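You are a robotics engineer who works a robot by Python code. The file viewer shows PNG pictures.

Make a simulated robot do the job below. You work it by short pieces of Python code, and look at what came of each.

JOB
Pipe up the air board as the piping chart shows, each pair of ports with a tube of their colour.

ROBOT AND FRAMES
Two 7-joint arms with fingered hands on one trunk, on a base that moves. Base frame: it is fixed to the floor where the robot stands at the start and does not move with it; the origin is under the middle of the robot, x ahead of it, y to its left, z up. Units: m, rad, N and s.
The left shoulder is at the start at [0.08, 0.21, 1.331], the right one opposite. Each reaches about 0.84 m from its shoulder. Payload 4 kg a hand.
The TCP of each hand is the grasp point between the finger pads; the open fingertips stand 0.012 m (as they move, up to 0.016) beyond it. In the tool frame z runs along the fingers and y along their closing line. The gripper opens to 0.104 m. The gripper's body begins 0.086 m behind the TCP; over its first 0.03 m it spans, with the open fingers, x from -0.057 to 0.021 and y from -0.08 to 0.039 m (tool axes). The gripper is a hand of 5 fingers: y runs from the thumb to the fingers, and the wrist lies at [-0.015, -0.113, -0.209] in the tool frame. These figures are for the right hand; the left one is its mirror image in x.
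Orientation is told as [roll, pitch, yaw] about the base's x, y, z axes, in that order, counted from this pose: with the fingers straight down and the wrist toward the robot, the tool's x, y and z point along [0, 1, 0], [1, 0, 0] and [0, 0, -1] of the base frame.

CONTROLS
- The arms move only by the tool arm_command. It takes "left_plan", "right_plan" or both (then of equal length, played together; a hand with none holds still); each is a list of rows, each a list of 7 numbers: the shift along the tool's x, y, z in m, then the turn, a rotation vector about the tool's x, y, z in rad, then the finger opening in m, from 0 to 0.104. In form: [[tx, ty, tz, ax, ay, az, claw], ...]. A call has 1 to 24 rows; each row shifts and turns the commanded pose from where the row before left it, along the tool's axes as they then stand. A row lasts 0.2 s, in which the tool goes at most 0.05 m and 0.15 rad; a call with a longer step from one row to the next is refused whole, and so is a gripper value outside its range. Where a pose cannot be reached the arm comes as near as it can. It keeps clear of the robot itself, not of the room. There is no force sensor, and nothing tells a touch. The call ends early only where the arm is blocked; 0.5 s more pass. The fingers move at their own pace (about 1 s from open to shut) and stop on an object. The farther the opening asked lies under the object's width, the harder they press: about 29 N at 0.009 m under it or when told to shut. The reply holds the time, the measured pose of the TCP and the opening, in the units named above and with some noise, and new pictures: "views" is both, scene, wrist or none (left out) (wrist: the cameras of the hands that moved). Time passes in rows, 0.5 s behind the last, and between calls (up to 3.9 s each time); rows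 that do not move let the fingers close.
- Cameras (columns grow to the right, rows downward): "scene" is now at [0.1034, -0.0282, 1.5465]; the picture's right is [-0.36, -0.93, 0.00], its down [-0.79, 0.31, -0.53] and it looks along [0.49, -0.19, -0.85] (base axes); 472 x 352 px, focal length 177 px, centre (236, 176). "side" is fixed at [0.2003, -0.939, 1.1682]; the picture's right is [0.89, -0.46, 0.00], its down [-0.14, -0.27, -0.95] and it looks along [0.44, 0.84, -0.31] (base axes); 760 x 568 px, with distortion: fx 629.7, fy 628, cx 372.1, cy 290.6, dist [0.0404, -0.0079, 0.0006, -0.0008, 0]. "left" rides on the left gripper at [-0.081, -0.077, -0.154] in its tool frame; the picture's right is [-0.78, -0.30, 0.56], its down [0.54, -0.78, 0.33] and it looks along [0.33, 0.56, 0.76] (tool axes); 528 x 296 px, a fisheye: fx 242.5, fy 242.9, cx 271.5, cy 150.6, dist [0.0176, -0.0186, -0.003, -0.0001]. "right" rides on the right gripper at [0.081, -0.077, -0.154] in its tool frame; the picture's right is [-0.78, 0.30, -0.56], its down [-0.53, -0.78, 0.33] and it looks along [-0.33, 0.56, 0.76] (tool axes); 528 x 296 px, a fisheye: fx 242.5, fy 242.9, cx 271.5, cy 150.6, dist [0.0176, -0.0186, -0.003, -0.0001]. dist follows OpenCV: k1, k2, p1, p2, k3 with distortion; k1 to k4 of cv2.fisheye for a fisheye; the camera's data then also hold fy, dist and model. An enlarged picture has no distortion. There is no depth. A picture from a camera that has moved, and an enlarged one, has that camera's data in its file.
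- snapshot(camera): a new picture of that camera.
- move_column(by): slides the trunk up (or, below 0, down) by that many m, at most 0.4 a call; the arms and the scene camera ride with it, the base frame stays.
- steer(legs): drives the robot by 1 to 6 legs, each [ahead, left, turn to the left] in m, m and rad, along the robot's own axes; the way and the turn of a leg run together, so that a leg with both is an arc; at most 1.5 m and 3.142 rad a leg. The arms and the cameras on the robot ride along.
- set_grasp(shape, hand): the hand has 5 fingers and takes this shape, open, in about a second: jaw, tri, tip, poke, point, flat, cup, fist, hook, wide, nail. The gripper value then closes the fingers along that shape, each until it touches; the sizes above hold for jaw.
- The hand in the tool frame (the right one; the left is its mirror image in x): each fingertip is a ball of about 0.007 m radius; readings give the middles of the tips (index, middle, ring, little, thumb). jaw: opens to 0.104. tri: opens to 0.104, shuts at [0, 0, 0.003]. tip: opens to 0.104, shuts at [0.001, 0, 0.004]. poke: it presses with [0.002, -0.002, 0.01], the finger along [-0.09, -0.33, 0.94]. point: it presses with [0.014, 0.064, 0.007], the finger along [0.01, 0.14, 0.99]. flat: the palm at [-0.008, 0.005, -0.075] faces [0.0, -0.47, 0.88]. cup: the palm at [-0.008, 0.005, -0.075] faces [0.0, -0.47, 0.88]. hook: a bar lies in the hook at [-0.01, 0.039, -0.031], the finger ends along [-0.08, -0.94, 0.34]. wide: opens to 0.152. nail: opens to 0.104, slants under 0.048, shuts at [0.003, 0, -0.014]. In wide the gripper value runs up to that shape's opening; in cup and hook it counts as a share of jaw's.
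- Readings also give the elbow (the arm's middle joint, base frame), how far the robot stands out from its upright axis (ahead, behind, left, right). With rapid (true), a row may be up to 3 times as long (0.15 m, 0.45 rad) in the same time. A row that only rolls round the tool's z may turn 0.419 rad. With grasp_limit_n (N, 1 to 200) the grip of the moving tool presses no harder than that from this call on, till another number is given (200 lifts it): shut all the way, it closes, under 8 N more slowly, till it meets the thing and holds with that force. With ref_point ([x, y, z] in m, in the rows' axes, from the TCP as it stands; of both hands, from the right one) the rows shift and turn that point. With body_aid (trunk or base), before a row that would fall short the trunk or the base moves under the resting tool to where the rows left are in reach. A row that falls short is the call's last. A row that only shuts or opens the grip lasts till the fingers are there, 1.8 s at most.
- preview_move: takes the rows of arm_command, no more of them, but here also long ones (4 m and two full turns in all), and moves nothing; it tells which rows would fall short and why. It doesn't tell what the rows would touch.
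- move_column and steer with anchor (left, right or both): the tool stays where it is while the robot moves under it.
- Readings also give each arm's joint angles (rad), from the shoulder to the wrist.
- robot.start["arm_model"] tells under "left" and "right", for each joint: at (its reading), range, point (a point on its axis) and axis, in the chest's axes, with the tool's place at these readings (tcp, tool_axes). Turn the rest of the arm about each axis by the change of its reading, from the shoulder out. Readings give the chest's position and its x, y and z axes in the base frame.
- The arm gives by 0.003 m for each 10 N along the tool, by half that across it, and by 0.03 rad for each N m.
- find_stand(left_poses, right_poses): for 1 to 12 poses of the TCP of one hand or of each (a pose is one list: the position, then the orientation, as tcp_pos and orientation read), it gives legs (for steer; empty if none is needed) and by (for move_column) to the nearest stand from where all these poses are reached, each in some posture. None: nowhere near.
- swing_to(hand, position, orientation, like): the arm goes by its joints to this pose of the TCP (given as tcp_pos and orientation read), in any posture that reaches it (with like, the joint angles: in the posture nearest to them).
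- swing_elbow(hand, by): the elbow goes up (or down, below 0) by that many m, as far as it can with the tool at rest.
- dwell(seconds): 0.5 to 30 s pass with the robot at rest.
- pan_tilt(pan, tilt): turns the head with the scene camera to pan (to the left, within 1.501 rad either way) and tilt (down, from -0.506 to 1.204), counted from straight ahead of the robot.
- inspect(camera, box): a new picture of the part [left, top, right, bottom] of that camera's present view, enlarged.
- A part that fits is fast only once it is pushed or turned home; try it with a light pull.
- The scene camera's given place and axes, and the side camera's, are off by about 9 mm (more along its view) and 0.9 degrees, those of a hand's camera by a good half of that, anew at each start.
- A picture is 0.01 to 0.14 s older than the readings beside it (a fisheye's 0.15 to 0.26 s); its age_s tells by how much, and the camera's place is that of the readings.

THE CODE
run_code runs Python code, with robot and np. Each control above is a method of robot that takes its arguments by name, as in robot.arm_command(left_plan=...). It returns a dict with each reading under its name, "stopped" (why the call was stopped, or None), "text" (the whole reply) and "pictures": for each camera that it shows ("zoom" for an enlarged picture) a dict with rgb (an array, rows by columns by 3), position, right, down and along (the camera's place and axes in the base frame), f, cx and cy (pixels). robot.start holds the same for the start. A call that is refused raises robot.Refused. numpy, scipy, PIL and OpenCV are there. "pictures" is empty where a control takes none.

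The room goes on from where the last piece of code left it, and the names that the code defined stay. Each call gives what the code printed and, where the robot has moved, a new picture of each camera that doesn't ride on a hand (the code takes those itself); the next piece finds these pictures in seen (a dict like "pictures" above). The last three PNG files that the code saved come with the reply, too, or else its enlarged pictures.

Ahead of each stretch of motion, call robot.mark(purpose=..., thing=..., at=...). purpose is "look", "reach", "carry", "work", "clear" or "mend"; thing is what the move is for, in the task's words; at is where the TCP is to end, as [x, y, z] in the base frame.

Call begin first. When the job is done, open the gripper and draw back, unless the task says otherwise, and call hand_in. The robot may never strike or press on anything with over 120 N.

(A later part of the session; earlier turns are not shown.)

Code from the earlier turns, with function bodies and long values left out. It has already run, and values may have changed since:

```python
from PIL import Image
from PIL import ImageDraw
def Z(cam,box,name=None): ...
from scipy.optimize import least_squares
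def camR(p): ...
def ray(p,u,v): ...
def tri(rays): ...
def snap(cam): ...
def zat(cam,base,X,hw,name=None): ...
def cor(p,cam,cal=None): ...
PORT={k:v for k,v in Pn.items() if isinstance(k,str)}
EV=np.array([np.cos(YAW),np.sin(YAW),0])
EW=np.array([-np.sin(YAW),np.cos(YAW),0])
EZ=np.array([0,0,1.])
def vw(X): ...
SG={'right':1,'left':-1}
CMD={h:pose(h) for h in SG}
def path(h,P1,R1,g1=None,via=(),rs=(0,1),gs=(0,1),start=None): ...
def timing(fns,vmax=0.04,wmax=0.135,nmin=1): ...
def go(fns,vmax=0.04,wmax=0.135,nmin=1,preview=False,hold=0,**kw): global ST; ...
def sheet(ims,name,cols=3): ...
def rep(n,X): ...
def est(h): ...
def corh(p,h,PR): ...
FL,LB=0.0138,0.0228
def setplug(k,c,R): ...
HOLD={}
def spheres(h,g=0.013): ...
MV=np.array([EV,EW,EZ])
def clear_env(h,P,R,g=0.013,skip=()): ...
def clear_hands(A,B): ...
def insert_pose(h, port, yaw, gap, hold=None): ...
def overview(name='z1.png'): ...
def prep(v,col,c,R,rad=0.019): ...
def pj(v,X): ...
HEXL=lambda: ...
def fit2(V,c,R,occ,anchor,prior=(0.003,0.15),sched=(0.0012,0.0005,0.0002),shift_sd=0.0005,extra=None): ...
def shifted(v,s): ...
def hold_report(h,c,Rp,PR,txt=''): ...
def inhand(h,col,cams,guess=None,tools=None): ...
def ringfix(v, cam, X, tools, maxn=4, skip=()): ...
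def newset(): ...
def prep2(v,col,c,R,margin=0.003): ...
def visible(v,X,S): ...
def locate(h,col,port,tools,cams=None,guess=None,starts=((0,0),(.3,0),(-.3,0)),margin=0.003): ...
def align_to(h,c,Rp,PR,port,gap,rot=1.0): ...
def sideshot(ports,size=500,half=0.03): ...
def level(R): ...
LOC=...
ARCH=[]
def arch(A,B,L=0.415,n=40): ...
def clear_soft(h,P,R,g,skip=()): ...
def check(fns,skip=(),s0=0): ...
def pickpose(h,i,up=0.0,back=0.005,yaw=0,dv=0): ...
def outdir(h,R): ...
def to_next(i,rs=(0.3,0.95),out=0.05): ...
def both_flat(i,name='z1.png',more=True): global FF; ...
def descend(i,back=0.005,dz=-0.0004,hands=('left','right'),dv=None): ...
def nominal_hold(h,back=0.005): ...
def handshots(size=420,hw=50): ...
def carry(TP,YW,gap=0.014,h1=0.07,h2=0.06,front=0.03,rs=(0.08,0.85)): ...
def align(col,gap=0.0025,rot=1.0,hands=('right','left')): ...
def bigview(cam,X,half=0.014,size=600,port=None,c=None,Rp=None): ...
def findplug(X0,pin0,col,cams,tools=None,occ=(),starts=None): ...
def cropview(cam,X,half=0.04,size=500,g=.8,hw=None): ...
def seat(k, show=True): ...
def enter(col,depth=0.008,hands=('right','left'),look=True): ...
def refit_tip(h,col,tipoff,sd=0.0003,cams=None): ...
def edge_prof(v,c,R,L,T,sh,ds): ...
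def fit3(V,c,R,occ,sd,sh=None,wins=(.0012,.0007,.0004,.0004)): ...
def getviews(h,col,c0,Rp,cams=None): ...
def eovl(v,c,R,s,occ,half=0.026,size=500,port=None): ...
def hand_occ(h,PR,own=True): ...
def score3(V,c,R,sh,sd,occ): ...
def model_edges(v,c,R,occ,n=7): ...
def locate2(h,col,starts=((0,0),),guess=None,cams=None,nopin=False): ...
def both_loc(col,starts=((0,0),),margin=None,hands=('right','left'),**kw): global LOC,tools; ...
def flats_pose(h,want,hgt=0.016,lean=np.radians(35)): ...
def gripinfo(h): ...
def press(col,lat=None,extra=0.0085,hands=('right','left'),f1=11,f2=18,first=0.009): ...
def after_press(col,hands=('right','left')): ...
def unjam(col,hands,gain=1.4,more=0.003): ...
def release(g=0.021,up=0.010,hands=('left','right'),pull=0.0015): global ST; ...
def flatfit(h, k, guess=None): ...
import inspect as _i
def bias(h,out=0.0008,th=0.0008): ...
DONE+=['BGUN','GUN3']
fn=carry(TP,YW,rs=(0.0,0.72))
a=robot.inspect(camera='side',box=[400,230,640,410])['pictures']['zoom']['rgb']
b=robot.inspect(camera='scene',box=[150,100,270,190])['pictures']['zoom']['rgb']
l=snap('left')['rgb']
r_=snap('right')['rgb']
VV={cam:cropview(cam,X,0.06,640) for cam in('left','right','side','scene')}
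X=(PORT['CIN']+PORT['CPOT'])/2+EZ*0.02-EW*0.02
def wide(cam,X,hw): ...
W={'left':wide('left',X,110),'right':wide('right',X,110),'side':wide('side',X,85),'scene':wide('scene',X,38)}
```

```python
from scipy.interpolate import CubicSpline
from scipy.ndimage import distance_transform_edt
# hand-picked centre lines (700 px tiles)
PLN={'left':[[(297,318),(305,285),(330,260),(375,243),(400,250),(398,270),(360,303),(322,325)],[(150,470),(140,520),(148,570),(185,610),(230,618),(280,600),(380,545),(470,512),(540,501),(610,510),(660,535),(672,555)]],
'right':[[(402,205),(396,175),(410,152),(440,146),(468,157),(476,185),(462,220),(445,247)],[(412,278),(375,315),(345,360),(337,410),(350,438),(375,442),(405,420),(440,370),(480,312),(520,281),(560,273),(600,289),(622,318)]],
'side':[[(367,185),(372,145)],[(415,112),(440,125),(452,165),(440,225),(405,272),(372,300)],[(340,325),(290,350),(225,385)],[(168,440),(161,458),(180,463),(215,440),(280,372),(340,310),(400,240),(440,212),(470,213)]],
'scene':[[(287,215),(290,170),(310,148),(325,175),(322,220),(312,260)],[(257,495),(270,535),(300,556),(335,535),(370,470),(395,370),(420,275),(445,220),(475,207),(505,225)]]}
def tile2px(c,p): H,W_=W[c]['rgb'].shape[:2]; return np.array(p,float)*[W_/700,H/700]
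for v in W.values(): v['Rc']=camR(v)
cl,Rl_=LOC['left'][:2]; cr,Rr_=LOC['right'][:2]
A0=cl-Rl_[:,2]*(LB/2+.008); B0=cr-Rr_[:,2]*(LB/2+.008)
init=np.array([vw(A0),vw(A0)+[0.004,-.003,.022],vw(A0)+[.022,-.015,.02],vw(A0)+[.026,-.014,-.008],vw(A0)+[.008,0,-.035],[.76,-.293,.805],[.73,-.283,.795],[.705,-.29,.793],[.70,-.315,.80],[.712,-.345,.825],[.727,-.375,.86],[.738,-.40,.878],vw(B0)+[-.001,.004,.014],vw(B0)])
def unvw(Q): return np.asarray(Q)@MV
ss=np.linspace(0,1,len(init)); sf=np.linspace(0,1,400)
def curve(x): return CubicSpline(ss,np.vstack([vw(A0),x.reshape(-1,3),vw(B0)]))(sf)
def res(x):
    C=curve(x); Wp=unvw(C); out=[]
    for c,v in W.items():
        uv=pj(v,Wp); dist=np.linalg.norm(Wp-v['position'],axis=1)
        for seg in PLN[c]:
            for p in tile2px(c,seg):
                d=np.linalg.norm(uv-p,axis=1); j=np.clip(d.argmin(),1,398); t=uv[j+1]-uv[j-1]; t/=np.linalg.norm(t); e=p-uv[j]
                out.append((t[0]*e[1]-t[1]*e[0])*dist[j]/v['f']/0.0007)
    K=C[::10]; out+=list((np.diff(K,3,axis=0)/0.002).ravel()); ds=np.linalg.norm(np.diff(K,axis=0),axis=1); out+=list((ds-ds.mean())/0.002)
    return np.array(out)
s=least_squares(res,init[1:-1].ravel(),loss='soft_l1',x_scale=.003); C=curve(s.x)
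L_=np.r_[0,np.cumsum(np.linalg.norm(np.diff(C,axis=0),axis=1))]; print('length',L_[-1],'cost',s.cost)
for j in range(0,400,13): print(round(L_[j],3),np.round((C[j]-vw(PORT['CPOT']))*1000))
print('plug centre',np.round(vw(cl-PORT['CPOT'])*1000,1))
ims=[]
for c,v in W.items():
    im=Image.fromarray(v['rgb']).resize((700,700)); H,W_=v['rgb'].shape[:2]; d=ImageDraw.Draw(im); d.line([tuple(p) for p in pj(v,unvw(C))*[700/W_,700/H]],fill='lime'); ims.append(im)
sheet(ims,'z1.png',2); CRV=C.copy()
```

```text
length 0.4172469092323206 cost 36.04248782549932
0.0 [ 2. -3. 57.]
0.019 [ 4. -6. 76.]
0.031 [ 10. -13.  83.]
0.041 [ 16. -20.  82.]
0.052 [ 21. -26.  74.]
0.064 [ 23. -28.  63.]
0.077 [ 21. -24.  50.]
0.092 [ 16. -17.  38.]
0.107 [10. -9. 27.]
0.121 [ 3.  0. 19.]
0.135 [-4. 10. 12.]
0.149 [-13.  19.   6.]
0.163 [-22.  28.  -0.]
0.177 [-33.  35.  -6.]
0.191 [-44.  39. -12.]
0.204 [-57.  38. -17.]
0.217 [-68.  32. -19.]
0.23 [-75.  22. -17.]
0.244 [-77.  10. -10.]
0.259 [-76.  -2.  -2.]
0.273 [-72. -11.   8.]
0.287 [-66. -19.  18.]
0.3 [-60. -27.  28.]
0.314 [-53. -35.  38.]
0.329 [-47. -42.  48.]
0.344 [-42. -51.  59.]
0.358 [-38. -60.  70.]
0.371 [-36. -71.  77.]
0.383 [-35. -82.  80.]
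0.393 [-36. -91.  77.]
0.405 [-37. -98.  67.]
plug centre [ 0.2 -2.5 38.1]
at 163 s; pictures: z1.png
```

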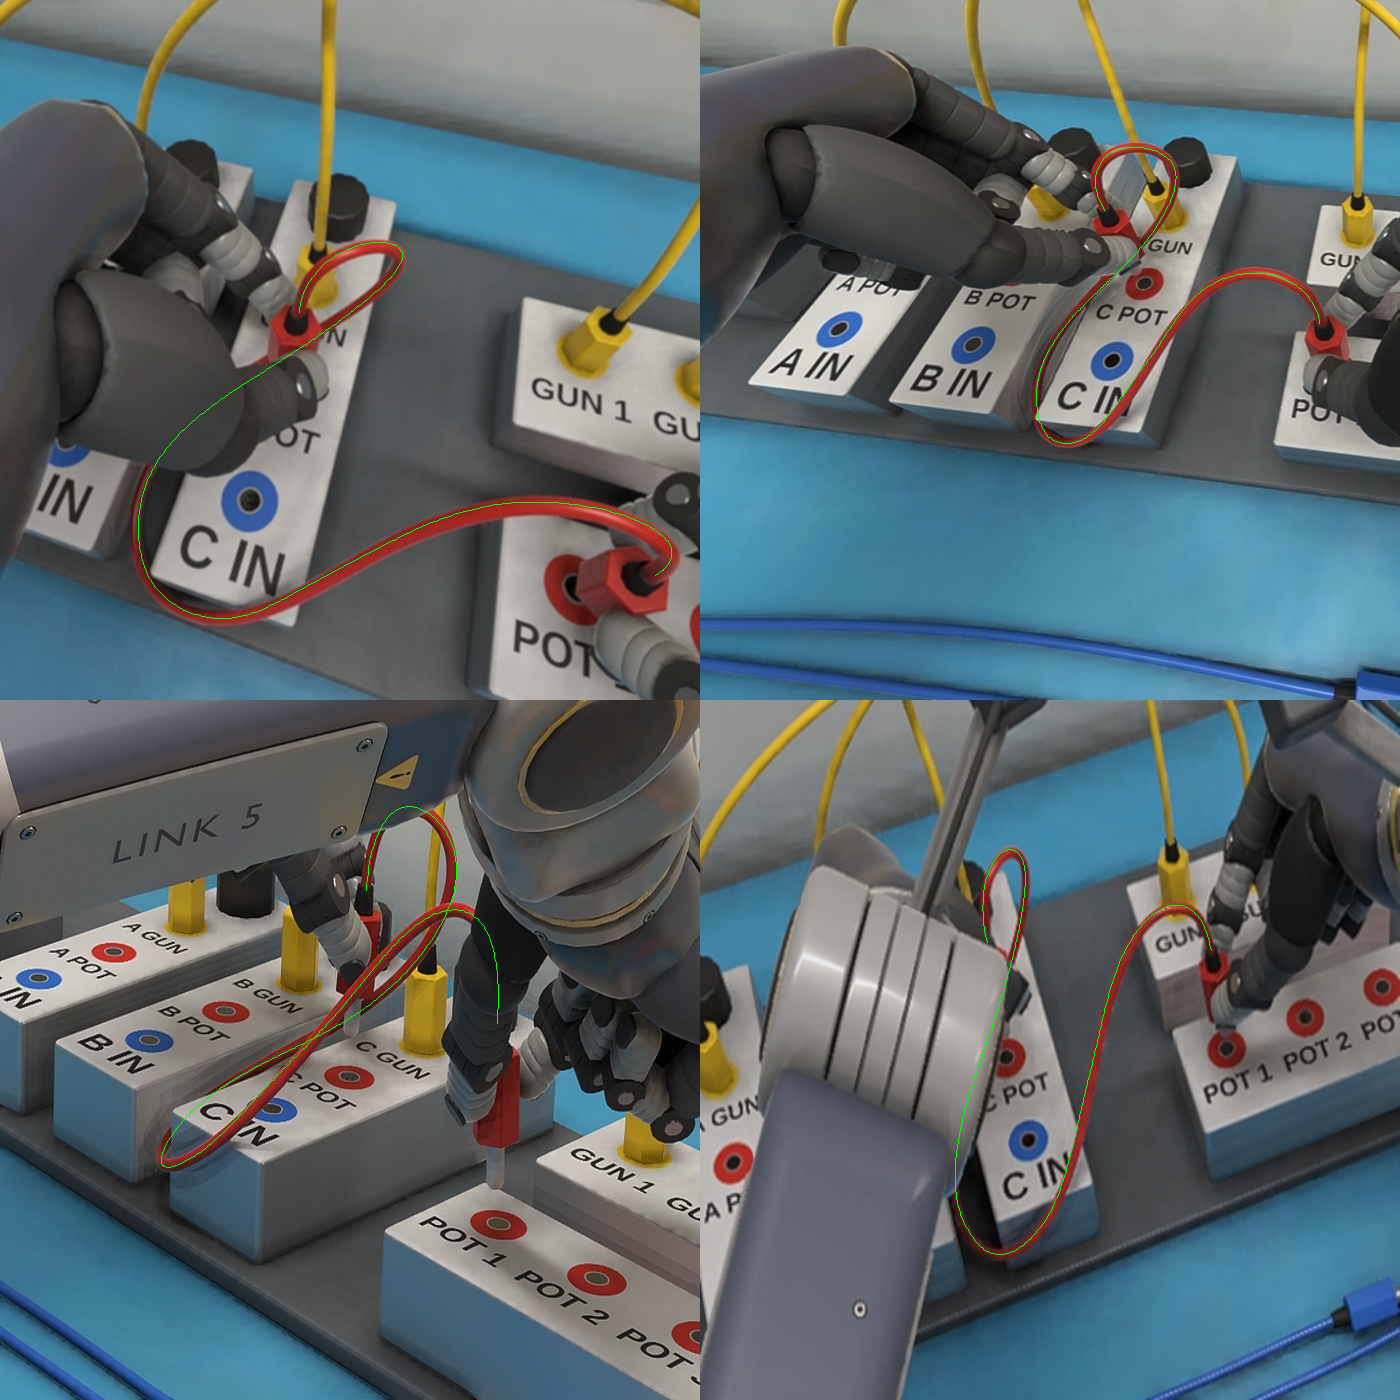

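```python
NR=34; LT=0.417; l0=LT/(NR-2)
def holo(t,u0,u1):
    u=u0.copy()
    for a,b in zip(t[:-1],t[1:]):
        u=u-(a+b)*((b@u)/(1+a@b))
    return np.arctan2(np.cross(u,u1)@t[-1],u@u1)
D2=np.diff(np.eye(NR+1),2,axis=0); HB=np.kron(D2.T@D2/l0**3,np.eye(3))
D1=np.diff(np.eye(NR+1),axis=0)
def boxes():
    zp=PORT['AIN'][2]; B=[]
    for n in 'ABC': q=vw(PORT[n+'IN']); B.append(([q[0]-.03,q[1]-.0245,0],[q[0]+.138,q[1]+.0245,zp]))
    for n in('AIR','POT','GUN'): q=vw(PORT[n+'2']); B.append(([q[0]-(.04 if n=='AIR' else .035),q[1]-.066,0],[q[0]+.022,q[1]+.066,zp]))
    B.append(([0,-2,0],[2,2,.7605])); B.append(([.955,-2,0],[2,2,2])); return np.array(B)
BOX=boxes(); SUB=np.vstack([np.eye(NR+1)[:-1]*(1-a)+np.eye(NR+1)[1:]*a for a in(0,1/3,2/3)]); SUBS=np.concatenate([(np.arange(NR)+a-1)*l0 for a in(0,1/3,2/3)])
def rod_step(S,ends,sph,dt,gam_,beta,damp=3.0):
    # all in board axes; ends: (point, direction into the tube, side vector) for both
    x=S['x'].copy(); xo=S['x']; m=gam_/9.81*l0; xp=xo+S['v']*dt*np.exp(-damp*dt)
    x=xp.copy(); (a,ta,ua),(b,tb,ub)=ends; x[0]=a-ta*l0; x[1]=a; x[-2]=b; x[-1]=b+tb*l0; fr=slice(6,3*(NR-1)); ks=3e2/l0**3; kc=30/l0**3; nc=0
    for it in range(4):
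        e=np.diff(x,axis=0); n=np.linalg.norm(e,axis=1); t=e/n[:,None]; c=np.clip((t[:-1]*t[1:]).sum(1),-.999,1-1e-12); ph=np.arccos(c); k=-ph/np.sin(ph)/l0; k[[0,-1]]*=2
        ge=np.zeros_like(e); ge[1:]+=k[:,None]*(t[:-1]-c[:,None]*t[1:])/n[1:,None]; ge[:-1]+=k[:,None]*(t[1:]-c[:,None]*t[:-1])/n[:-1,None]
        th=holo(t,ua,ub); th+=2*np.pi*np.round((S['th']-th)/(2*np.pi)); kb=np.cross(t[:-1],t[1:])/(1+c)[:,None]; gt=np.zeros_like(e); gt[1:]+=kb/n[1:,None]; gt[:-1]+=kb/n[:-1,None]
        ge+=beta/LT*th*gt*TS; ge+=ks*(n-l0)[:,None]*t; g=D1.T@ge; g[:,2]+=gam_*l0; g+=m/dt**2*(x-xp)
        J=(D1[:,:,None]*t[:,None,:]).reshape(NR,-1); H=HB*1.3+ks*J.T@J+np.eye(3*NR+3)*m/dt**2
        P=SUB@x; Ns=[];Ds=[];Is=[]
        d=P[:,None]-sph[None,:,:3]; r=np.linalg.norm(d,axis=2); pen=sph[None,:,3]+.002-r; pen[(SUBS<.016)|(SUBS>LT-.016)]=-1; j=pen.argmax(1); i=np.where(pen.max(1)>0)[0]
        Ns+=list(d[i,j[i]]/r[i,j[i],None]); Ds+=list(pen[i,j[i]]); Is+=list(i); hit=j[i]
        for lo,hi in BOX:
            q=np.clip(P,lo,hi); d=P-q; r=np.linalg.norm(d,axis=1)
            for i in np.where(r<.002)[0]:
                if r[i]>1e-9: Ns.append(d[i]/r[i]); Ds.append(.002-r[i])
                else: o=np.r_[P[i]-lo,hi-P[i]]; a_=o.argmin(); Ns.append(np.eye(3)[a_%3]*(1 if a_>2 else -1)); Ds.append(.002+o[a_])
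                Is.append(i)
        if Is:
            Jc=(SUB[Is][:,:,None]*np.array(Ns)[:,None,:]).reshape(len(Is),-1); g=g-(kc*Jc.T@np.array(Ds)).reshape(-1,3); H=H+kc*Jc.T@Jc
        dx=np.linalg.solve(H[fr,fr],-g.ravel()[fr]); dx*=min(1,.003/np.abs(dx).max()); x.reshape(-1)[fr]+=dx
    S['v']=(x-xo)/dt; S['x']=x; S['th']=th; S['hit']=hit; return S
# sign of the twist gradient
x=np.cumsum(np.random.default_rng(0).normal(size=(6,3))*.3+[1,0,0],0); e=np.diff(x,axis=0); nn=np.linalg.norm(e,axis=1); t=e/nn[:,None]; ua=np.cross(t[0],EZ); ua/=np.linalg.norm(ua); ub=np.cross(t[-1],EZ); ub/=np.linalg.norm(ub)
e2=e.copy(); e2[2]+=[0,1e-6,0]; t2=e2/np.linalg.norm(e2,axis=1)[:,None]; c=(t[:-1]*t[1:]).sum(1); kb=np.cross(t[:-1],t[1:])/(1+c)[:,None]
TS=np.round((holo(t2,ua,ub)-holo(t,ua,ub))/1e-6/((kb[1]+kb[2])[1]/nn[2]),3); print(TS)
print(spheres('left',.013).round(3))
```

```text
1.0
[[-0.    -0.014  0.003  0.008]
 [-0.001 -0.018 -0.02   0.011]
 [-0.003 -0.025 -0.038  0.01 ]
 [-0.006 -0.03  -0.055  0.012]
 [-0.008 -0.04  -0.08   0.018]
 [-0.005 -0.045 -0.105  0.02 ]
 [-0.     0.014  0.004  0.008]
 [-0.001  0.022 -0.012  0.009]
 [-0.004  0.03  -0.035  0.01 ]
 [-0.008  0.028 -0.056  0.009]
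 [-0.012  0.025 -0.078  0.012]
 [ 0.014  0.033 -0.03   0.01 ]
 [ 0.013  0.018 -0.03   0.008]
 [ 0.012  0.004 -0.03   0.01 ]
 [ 0.009 -0.004 -0.05   0.008]
 [ 0.031  0.026 -0.035  0.01 ]
 [ 0.03   0.012 -0.036  0.008]
 [ 0.028 -0.003 -0.038  0.01 ]
 [ 0.025 -0.007 -0.058  0.008]
 [ 0.046  0.014 -0.045  0.01 ]
 [ 0.042 -0.009 -0.046  0.01 ]
 [ 0.037 -0.008 -0.064  0.008]
 [ 0.046  0.017 -0.062  0.009]
 [ 0.046  0.02  -0.08   0.012]
 [ 0.03  -0.01  -0.1    0.028]
 [ 0.005 -0.01  -0.1    0.028]
 [ 0.018 -0.045 -0.125  0.038]
 [ 0.015 -0.07  -0.152  0.045]
 [ 0.015 -0.09  -0.18   0.045]
 [ 0.015 -0.113 -0.209  0.055]
 [-0.086 -0.086 -0.166  0.021]
 [-0.055 -0.08  -0.155  0.012]
 [-0.085 -0.1   -0.185  0.01 ]]
at 163 s; pictures: none, as the robot has not moved
```

```python
v=W['right']; b=cor(snap('right'),'right'); TT=est('right')[0]
p=corh(Z('right',[60,0,420,150]),'right',TT); p['Rc']=camR(p); im=Image.fromarray(p['rgb']); k=3; im=im.resize((im.width*k,im.height*k),Image.BICUBIC); d=ImageDraw.Draw(im)
import time
def upright(a,b,gam_,beta=.8,n=150):
    A=arch(PORT[a],PORT[b],L=LT,n=NR-2); A=np.vstack([PORT[a]+EZ*.031,A]); x=np.vstack([A[0]-EZ*l0,A,A[-1]-EZ*l0])@MV.T
    S=dict(x=x,v=0*x,th=0); ends=((vw(PORT[a]+EZ*.032),EZ,np.array([1.,0,0])),(vw(PORT[b]+EZ*.032),-EZ,np.array([1.,0,0])))
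    for _ in range(n): rod_step(S,ends,np.array([[0,0,0,.001]]),.01,gam_,beta,damp=10)
    return S['x']
t0=time.time()
for g_,col in((50,'lime'),(500,'red'),(1000,'magenta'),(1500,'cyan')):
    for a,b_ in(('AGUN','GUN2'),('BGUN','GUN3')):
        x=upright(a,b_,g_); print(g_,a,x[:,2].max().round(4),x[:,0].max().round(4)); d.line([tuple(q) for q in pj(p,unvw(x))*k],fill=col)
im.save('z1.png'); print(time.time()-t0,im.size)
```

```text
50 AGUN 0.957 0.8243
50 BGUN 0.9692 0.8241
500 AGUN 0.9558 0.8243
500 BGUN 0.9683 0.8241
1000 AGUN 0.9542 0.8243
1000 BGUN 0.967 0.8241
1500 AGUN 0.9522 0.8243
1500 BGUN 0.9654 0.8241
9.547603845596313 (1584, 1584)
at 163 s; pictures: z1.png
```

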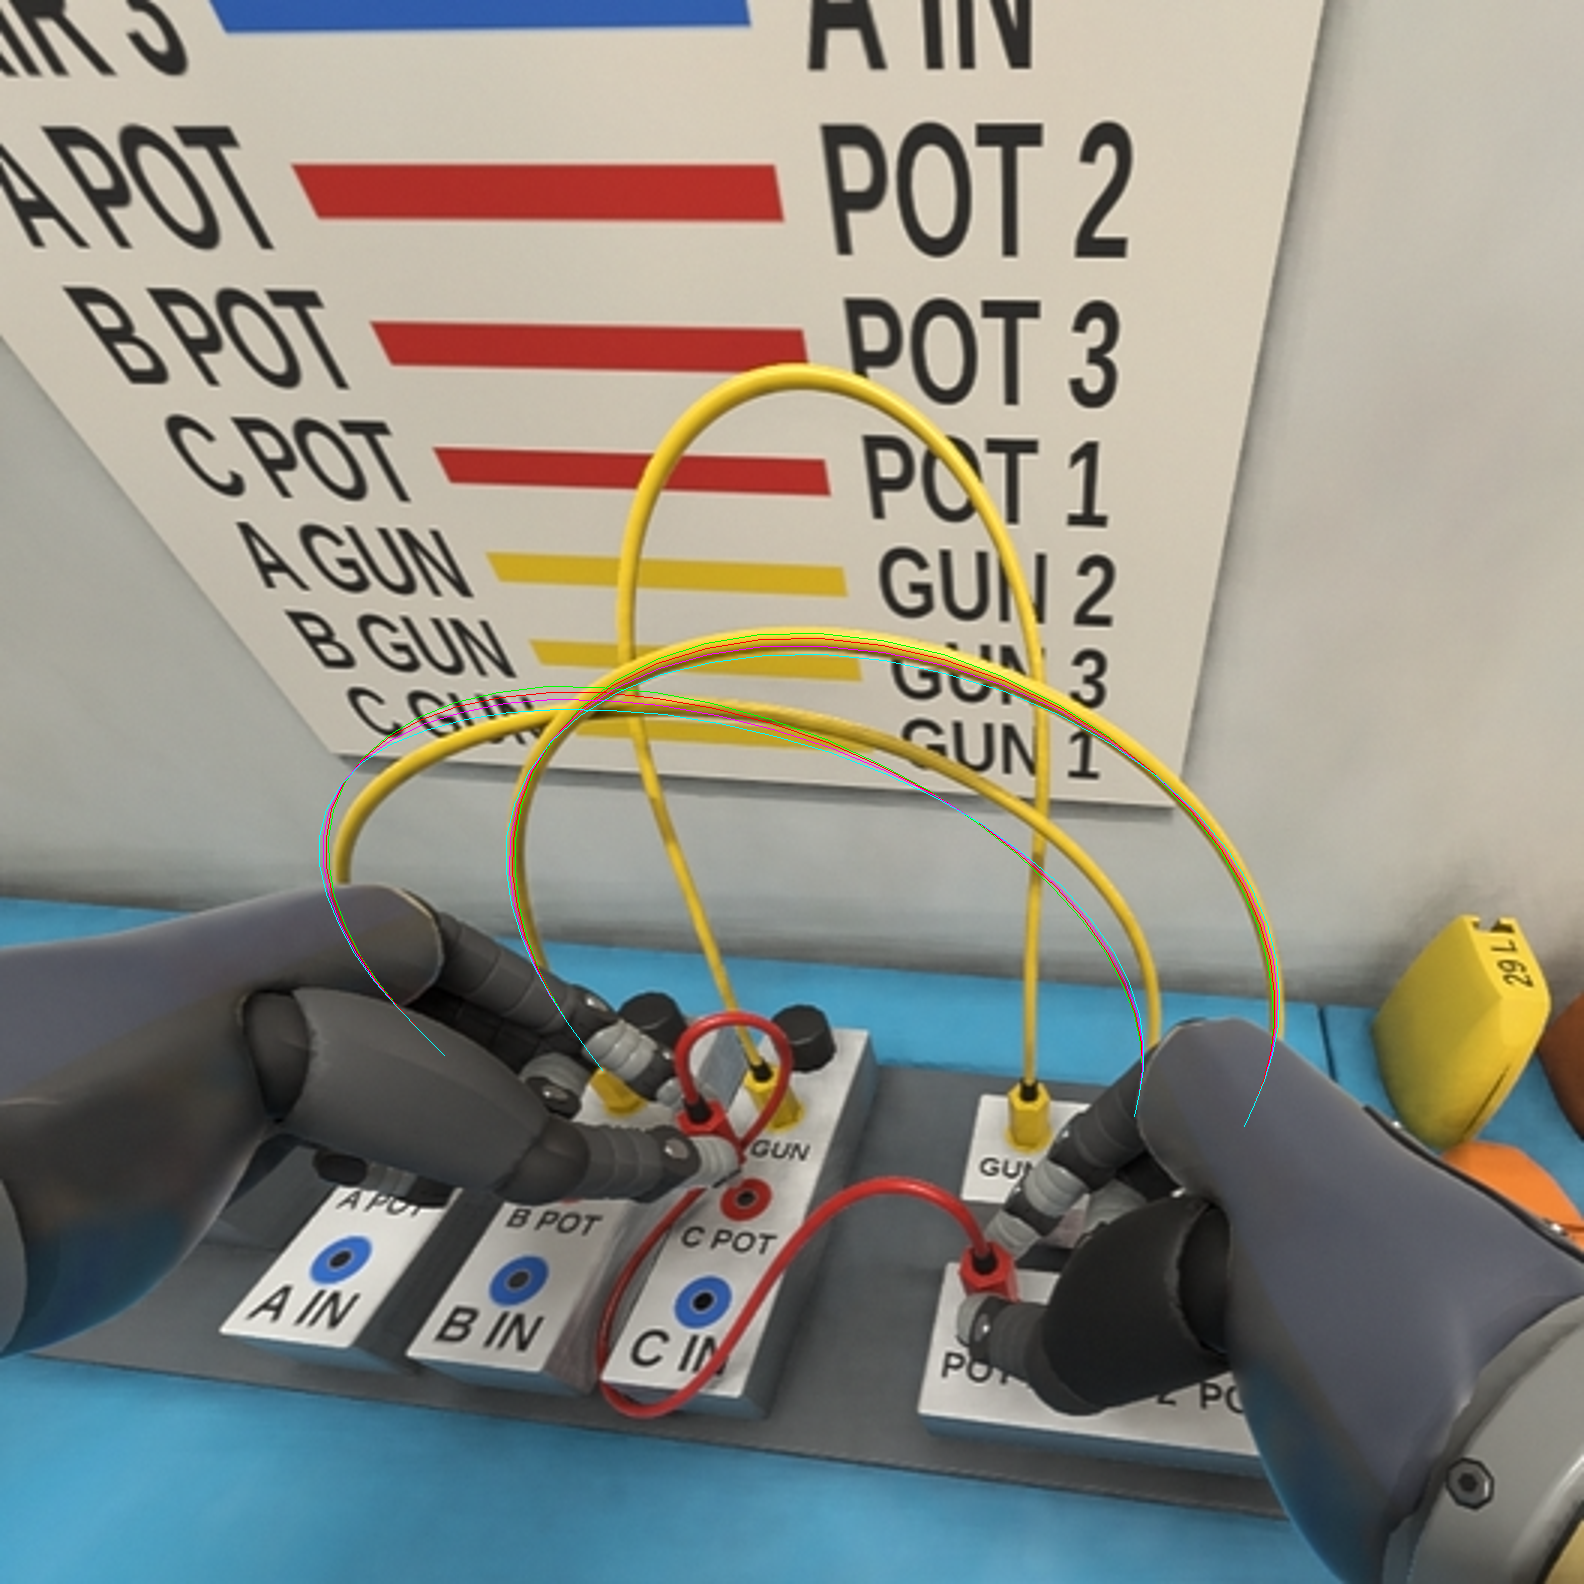

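```python
def state(Q,hold=None):
    # Q: hand -> (P,R); gives the tube's ends and the obstacles that ride with the hands
    ends=[];sp=[]
    for h in('left','right'):
        P,R=Q[h][:2]; c,Rp=(hold or HOLD)[h]; c=P+R@c; a=R@Rp[:,2]; u=R[:,1]-a*(a@R[:,1]); u/=np.linalg.norm(u)
        ends.append((MV@(c-a*(LB/2+.008)),MV@(-a if h=='left' else a),MV@u)); S=spheres(h,.013)
        sp+=[np.c_[(P+S[:,:3]@R.T)@MV.T,S[:,3]],[[*(MV@(c+a*z)),.0075] for z in(-.007,-.0025,.002,.0065)],[[*(MV@(c+a*z)),.003] for z in np.arange(.012,.0236,.0014)]]
    return ends,np.vstack(sp)
def simulate(S,fns,T,gam_=500,beta=.8,settle=0.5,dt=.01,hold=None,damp=3.0,extra=None,Q0=None):
    S={k:np.copy(v) for k,v in S.items()}; out=[]; ss=np.r_[0,timing(fns)]; tt=np.arange(len(ss))*(T or 0.2*(len(ss)-1))/(len(ss)-1)
    for t in np.arange(dt,tt[-1]+settle,dt):
        s=np.interp(t,tt,ss); Q={h:(fns[h](s) if h in fns else (Q0 or CMD)[h]) for h in SG}; ends,sp=state(Q,hold)
        if extra is not None: sp=np.vstack([sp,extra])
        rod_step(S,ends,sp,dt,gam_,beta,damp); out.append((t,s,S['x'].copy(),float(S['th']),set(S['hit'].tolist()),ends))
    return S,out
def straight(fns,hold):
    e,_=state({h:fns[h](0) for h in SG},hold); s=np.linspace(0,1,NR-1); a,b=e[0][0],e[1][0]; d=np.linalg.norm(b-a); amp=np.sqrt(max(LT-d,0)*d)*2/np.pi
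    x=a+np.outer(s,b-a)+np.outer(np.sin(np.pi*s)**2,[amp,0,0]); x=np.vstack([a-e[0][1]*l0,x,b+e[1][1]*l0]); print('span',d); return dict(x=x,v=0*x,th=0.)
def show(outs,name='z1.png',n=9,more=()):
    im=Image.new('RGB',(1500,420*len(outs)),'white'); d=ImageDraw.Draw(im)
    for r,out in enumerate(outs):
        fs=[lambda x:np.c_[(0.05-x[:,1])*800,(0.92-x[:,0])*800],lambda x:np.c_[500+(0.05-x[:,1])*800,(1.2-x[:,2])*800],lambda x:np.c_[1000+(x[:,0]-.4)*800,(1.2-x[:,2])*800]]
        for j,k in enumerate(np.linspace(0,len(out)-1,n).astype(int)):
            col=(int(255*j/(n-1)),int(160*np.sin(np.pi*j/(n-1))),int(255*(1-j/(n-1))))
            for f in fs: d.line([tuple(p+[0,420*r]) for p in f(out[k][2])],fill=col,width=3 if j==n-1 else 1)
        for x in more:
            for f in fs: d.line([tuple(p+[0,420*r]) for p in f(x)],fill='black',width=1)
    im.save(name)
fnC=fn; NH={h:nominal_hold(h) for h in SG}; t0=time.time()
S0=straight(fnC,NH); outs=[]
for g_ in(500,1000):
    S1,o=simulate(S0,fnC,None,g_,hold=NH); outs.append(o); print(g_,S1['th'],set().union(*[q[4] for q in o]),time.time()-t0)
show(outs,more=[CRV])
```

```text
span 0.4174029725681093
500 -0.9561767582812211 set() 4.344820499420166
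1000 -0.9408171921345323 set() 8.637431383132935
at 163 s; pictures: z1.png
```

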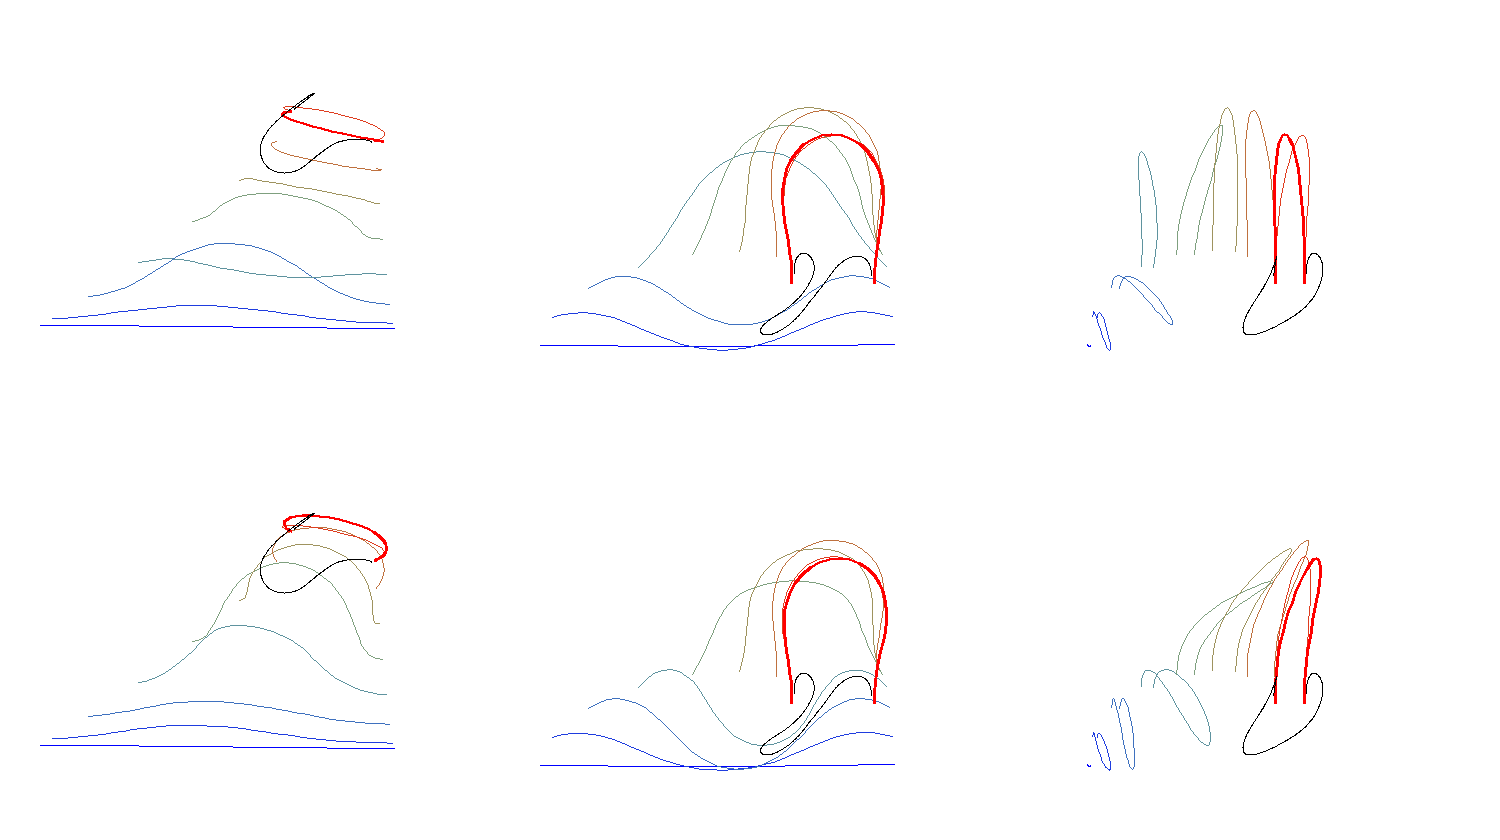

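```python
tools=newset()
for h in SG: CMD[h]=tools[h]
e,_=state(CMD); si=np.linspace(0,L_[-1],NR-1); x=np.c_[[np.interp(si,L_,CRV[:,k]) for k in range(3)]].T
x[(si>.1)&(si<.135)]+=[.001,.001,0]
x=np.vstack([e[0][0]-e[0][1]*l0,x,e[1][0]+e[1][1]*l0]); t=np.diff(x,axis=0); t/=np.linalg.norm(t,axis=1)[:,None]; th0=holo(t,e[0][2],e[1][2]); print('twist',th0)
still={h:path(h,*CMD[h]) for h in SG}; outs=[]; SS={}
for g_,k in((500,0),(1000,0),(700,1 if th0<0 else -1)):
    S=dict(x=x.copy(),v=0*x,th=th0+2*np.pi*k); S1,o=simulate(S,still,0.3,g_,settle=.7,damp=30); outs.append(o); SS[g_]=S1; print(g_,k,S1['th'],o[-1][4])
show(outs,more=[CRV],n=4)
```

```text
twist 3.1083916070353115
500 0 -1.1313906351575964 set()
1000 0 0.08040303110026699 {3, 4}
700 -1 2.0978232032940665 {24, 10}
at 163 s; pictures: z1.png
```

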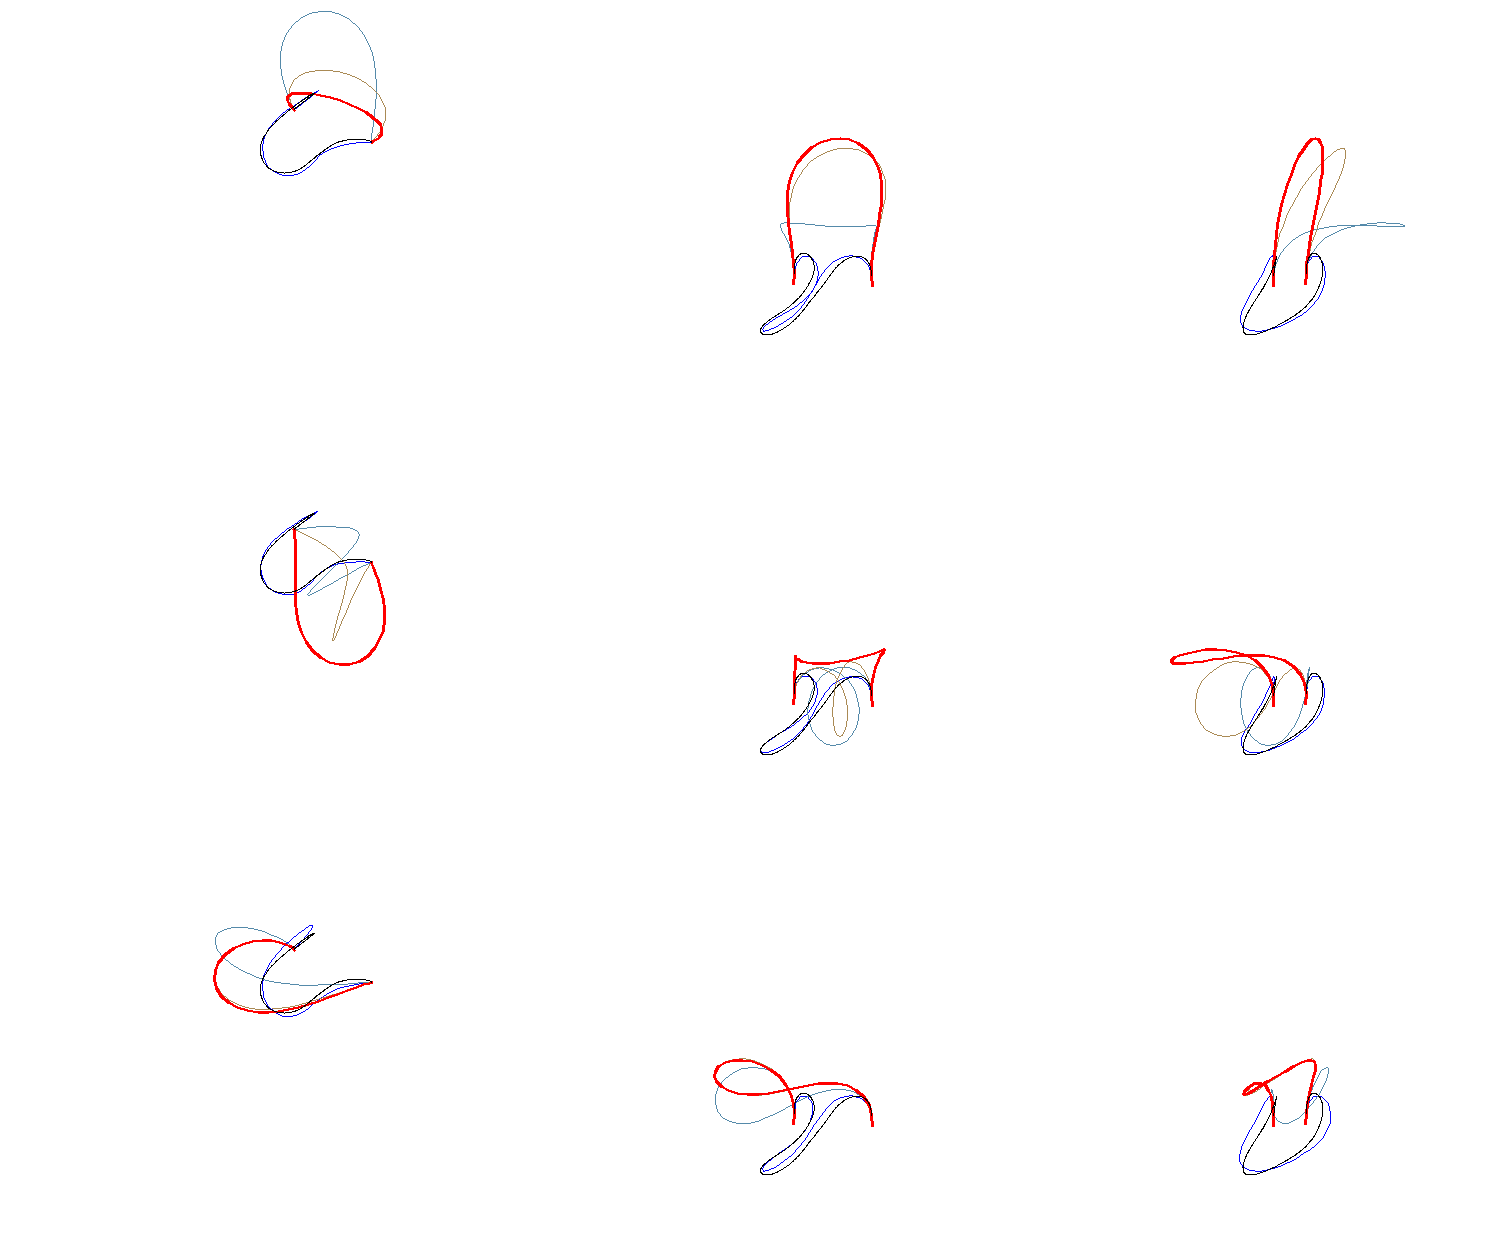

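```python
XA=np.vstack([np.c_[A@MV.T,np.full(len(A),.003)] for A in [np.c_[[np.interp(np.linspace(0,39,100),np.arange(40),a[:,k]) for k in range(3)]].T for a in ARCH]]+[[[*vw(PORT[k]+EZ*z),.008] for k in DONE for z in(.008,.016)]])
def back(up=0.05,bk=0.10,sp=0.03):
    f={}
    for h in SG:
        P,R=CMD[h]; Q=P+EZ*up-EV*(bk if h=='left' else bk-.03)-EW*SG[h]*sp; f[h]=path(h,Q,R,via=[P+EZ*up*.7-EV*bk*.25-EW*SG[h]*sp*.5])
    return f
print(SG); fb=back(); check(fb); go(fb,preview=True)
outs=[]
for g_,be in((500,.8),(900,.8),(700,.2)):
    fb=back(); S=dict(x=x.copy(),v=0*x,th=th0); Q1={h:fb[h](.4) for h in SG}; S['x']+=vw(Q1['left'][0]-CMD['left'][0])
    f2={h:(lambda s,h=h:fb[h](.4+.6*s)) for h in SG}
    S1,o=simulate(S,f2,None,g_,be,settle=1.2,damp=5,extra=XA); outs.append(o); print(g_,be,S1['th'],set().union(*[q[4] for q in o]))
show(outs,more=[a@MV.T for a in ARCH],n=9)
```

```text
{'right': 1, 'left': -1}
hands apart 0.056 s=0.00 {'right': '0.0333 POT s=0.00 / 0.0427 arch1 s=0.00', 'left': '0.0221 CGUN s=0.00 / 0.0222 arch0 s=0.00'}
4 rows: every row is in reach
left fingertips at the last pose, as now bent (base frame): [[0.723, -0.179, 0.893], [0.684, -0.157, 0.94], [0.669, -0.146, 0.936], [0.66, -0.137, 0.933], [0.703, -0.196, 0.895]]
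right fingertips at the last pose, as now bent (base frame): [[0.742, -0.347, 0.891], [0.726, -0.387, 0.935], [0.722, -0.406, 0.932], [0.721, -0.418, 0.929], [0.716, -0.348, 0.893]]
500 0.8 -0.5884236549667213 {133, 134, 135, 136, 137, 139, 141, 144, 145, 146, 249, 125}
900 0.8 -0.5678271035206359 {128, 324, 325, 326, 264, 265, 234, 235, 241}
700 0.2 -0.6213831300856153 {128, 129, 260, 325, 230, 231, 235, 142, 143, 144, 242, 344}
at 163 s; pictures: scene, side, z1.png
```

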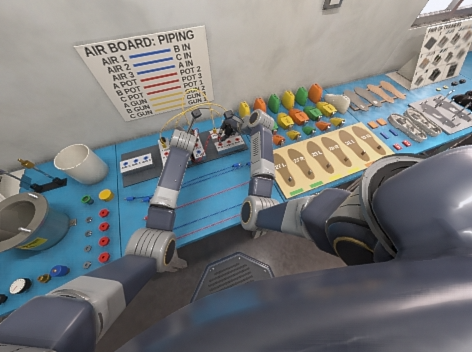

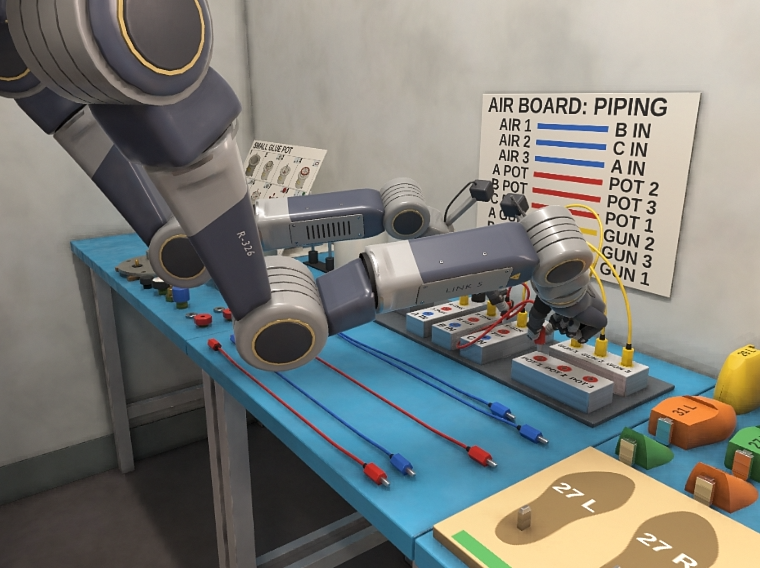

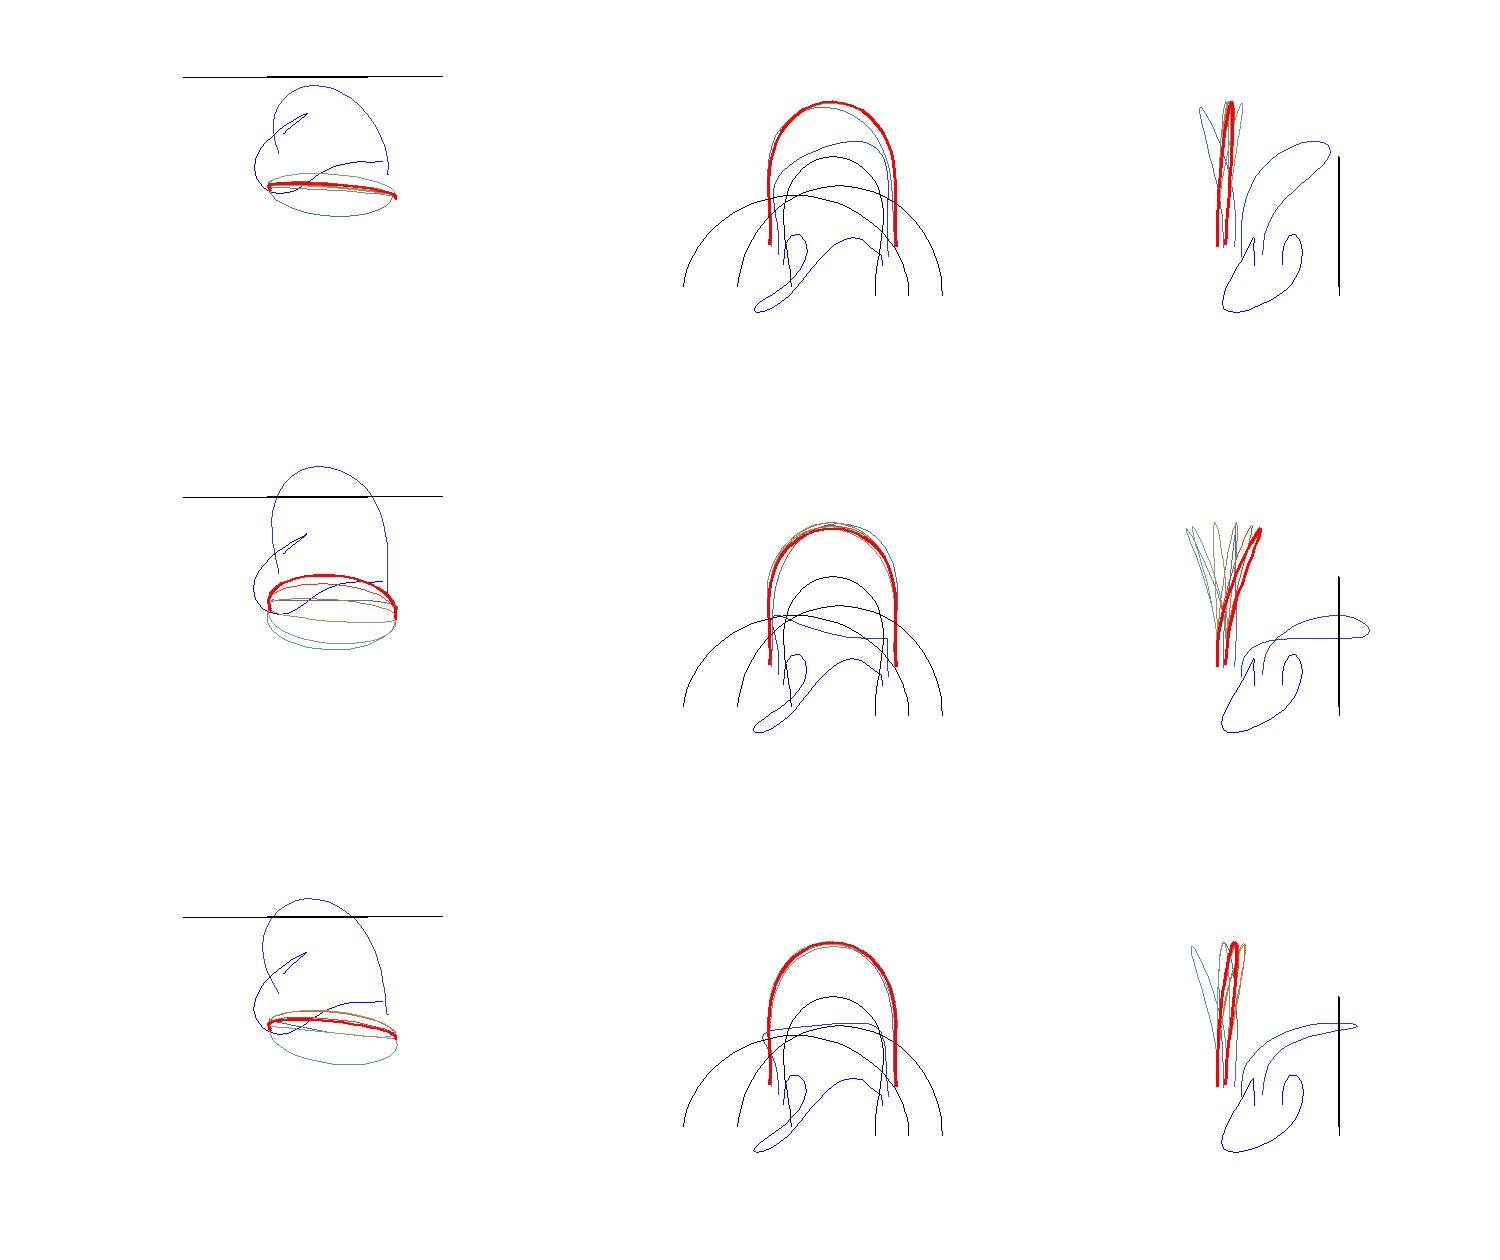

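```python
fb=back(); robot.mark(purpose="mend",thing="free the red tube's loop from the pin and block C",at=[float(q) for q in fb['left'](1.)[0]])
go(fb,vmax=0.03,hold=1)
l=snap('left')['rgb']; r_=snap('right')['rgb']
Image.fromarray(np.vstack([l,r_])).resize((1056,1184),Image.BICUBIC).save('z3.png')
```

```text
right 6 rows; at [ 0.6718 -0.4493  0.8948] err mm [-0.3  1.1  0. ] rot [ 0.    -0.    -0.001] open 0.007 q [-0.36, 0.466, 0.824, 1.621, 0.349, -1.428, -0.073]
left 6 rows; at [ 0.6787 -0.2826  0.897 ] err mm [-0.6  0.4 -0.1] rot [ 0.001  0.001 -0.   ] open 0.0085 q [-0.483, 0.394, -0.072, 1.578, -0.382, -1.213, 1.374]
at 164 s; pictures: scene, side, z3.png
```

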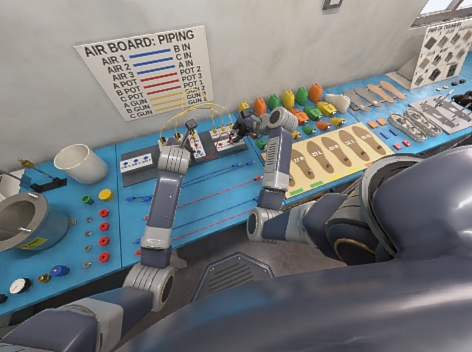

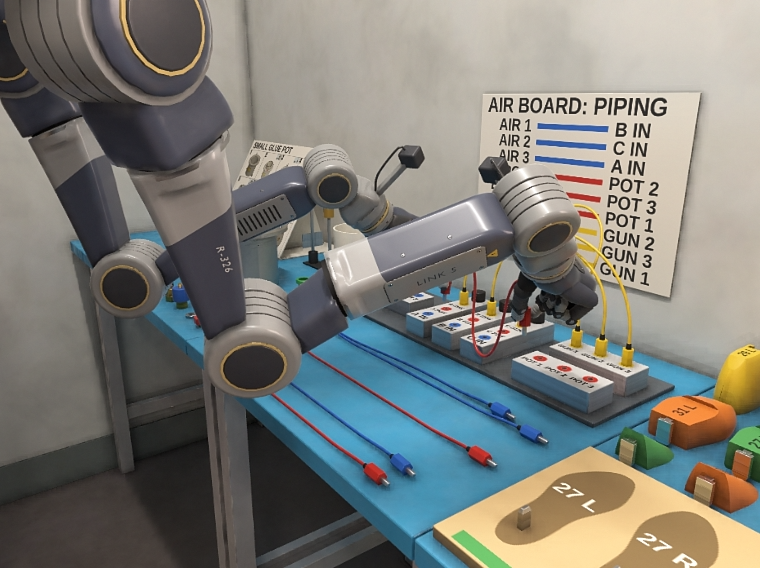

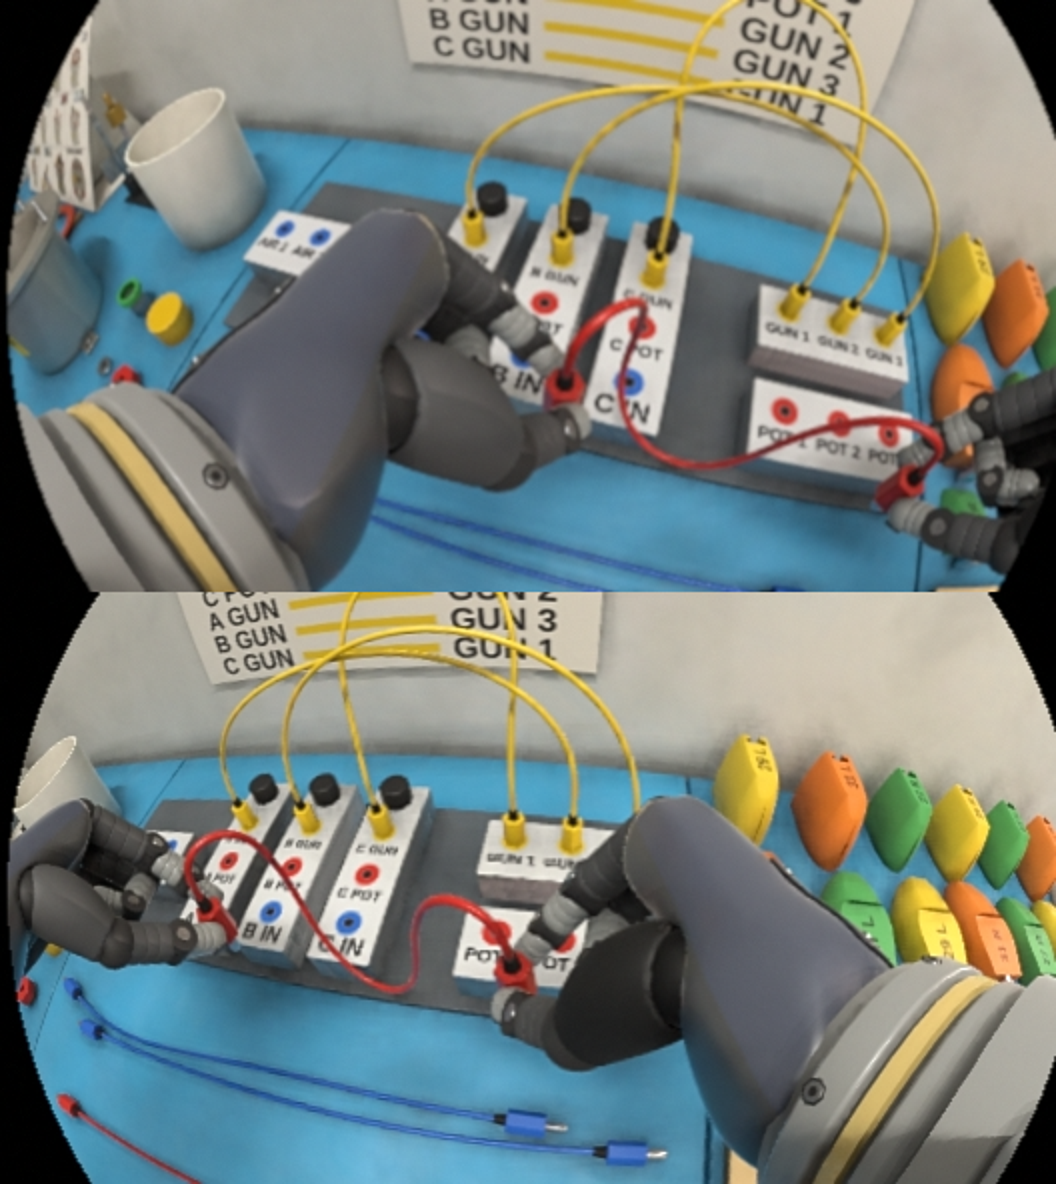

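```python
tools=newset(); X=(CMD['left'][0]+CMD['right'][0])/2-EZ*0.03
W={'left':wide('left',X,120),'right':wide('right',X,120),'side':wide('side',X,85),'scene':wide('scene',X,45)}
sheet([Image.fromarray(W[c]['rgb']).resize((700,700)) for c in W],'z1.png',2)
```

```text
at 164 s; pictures: z1.png
```

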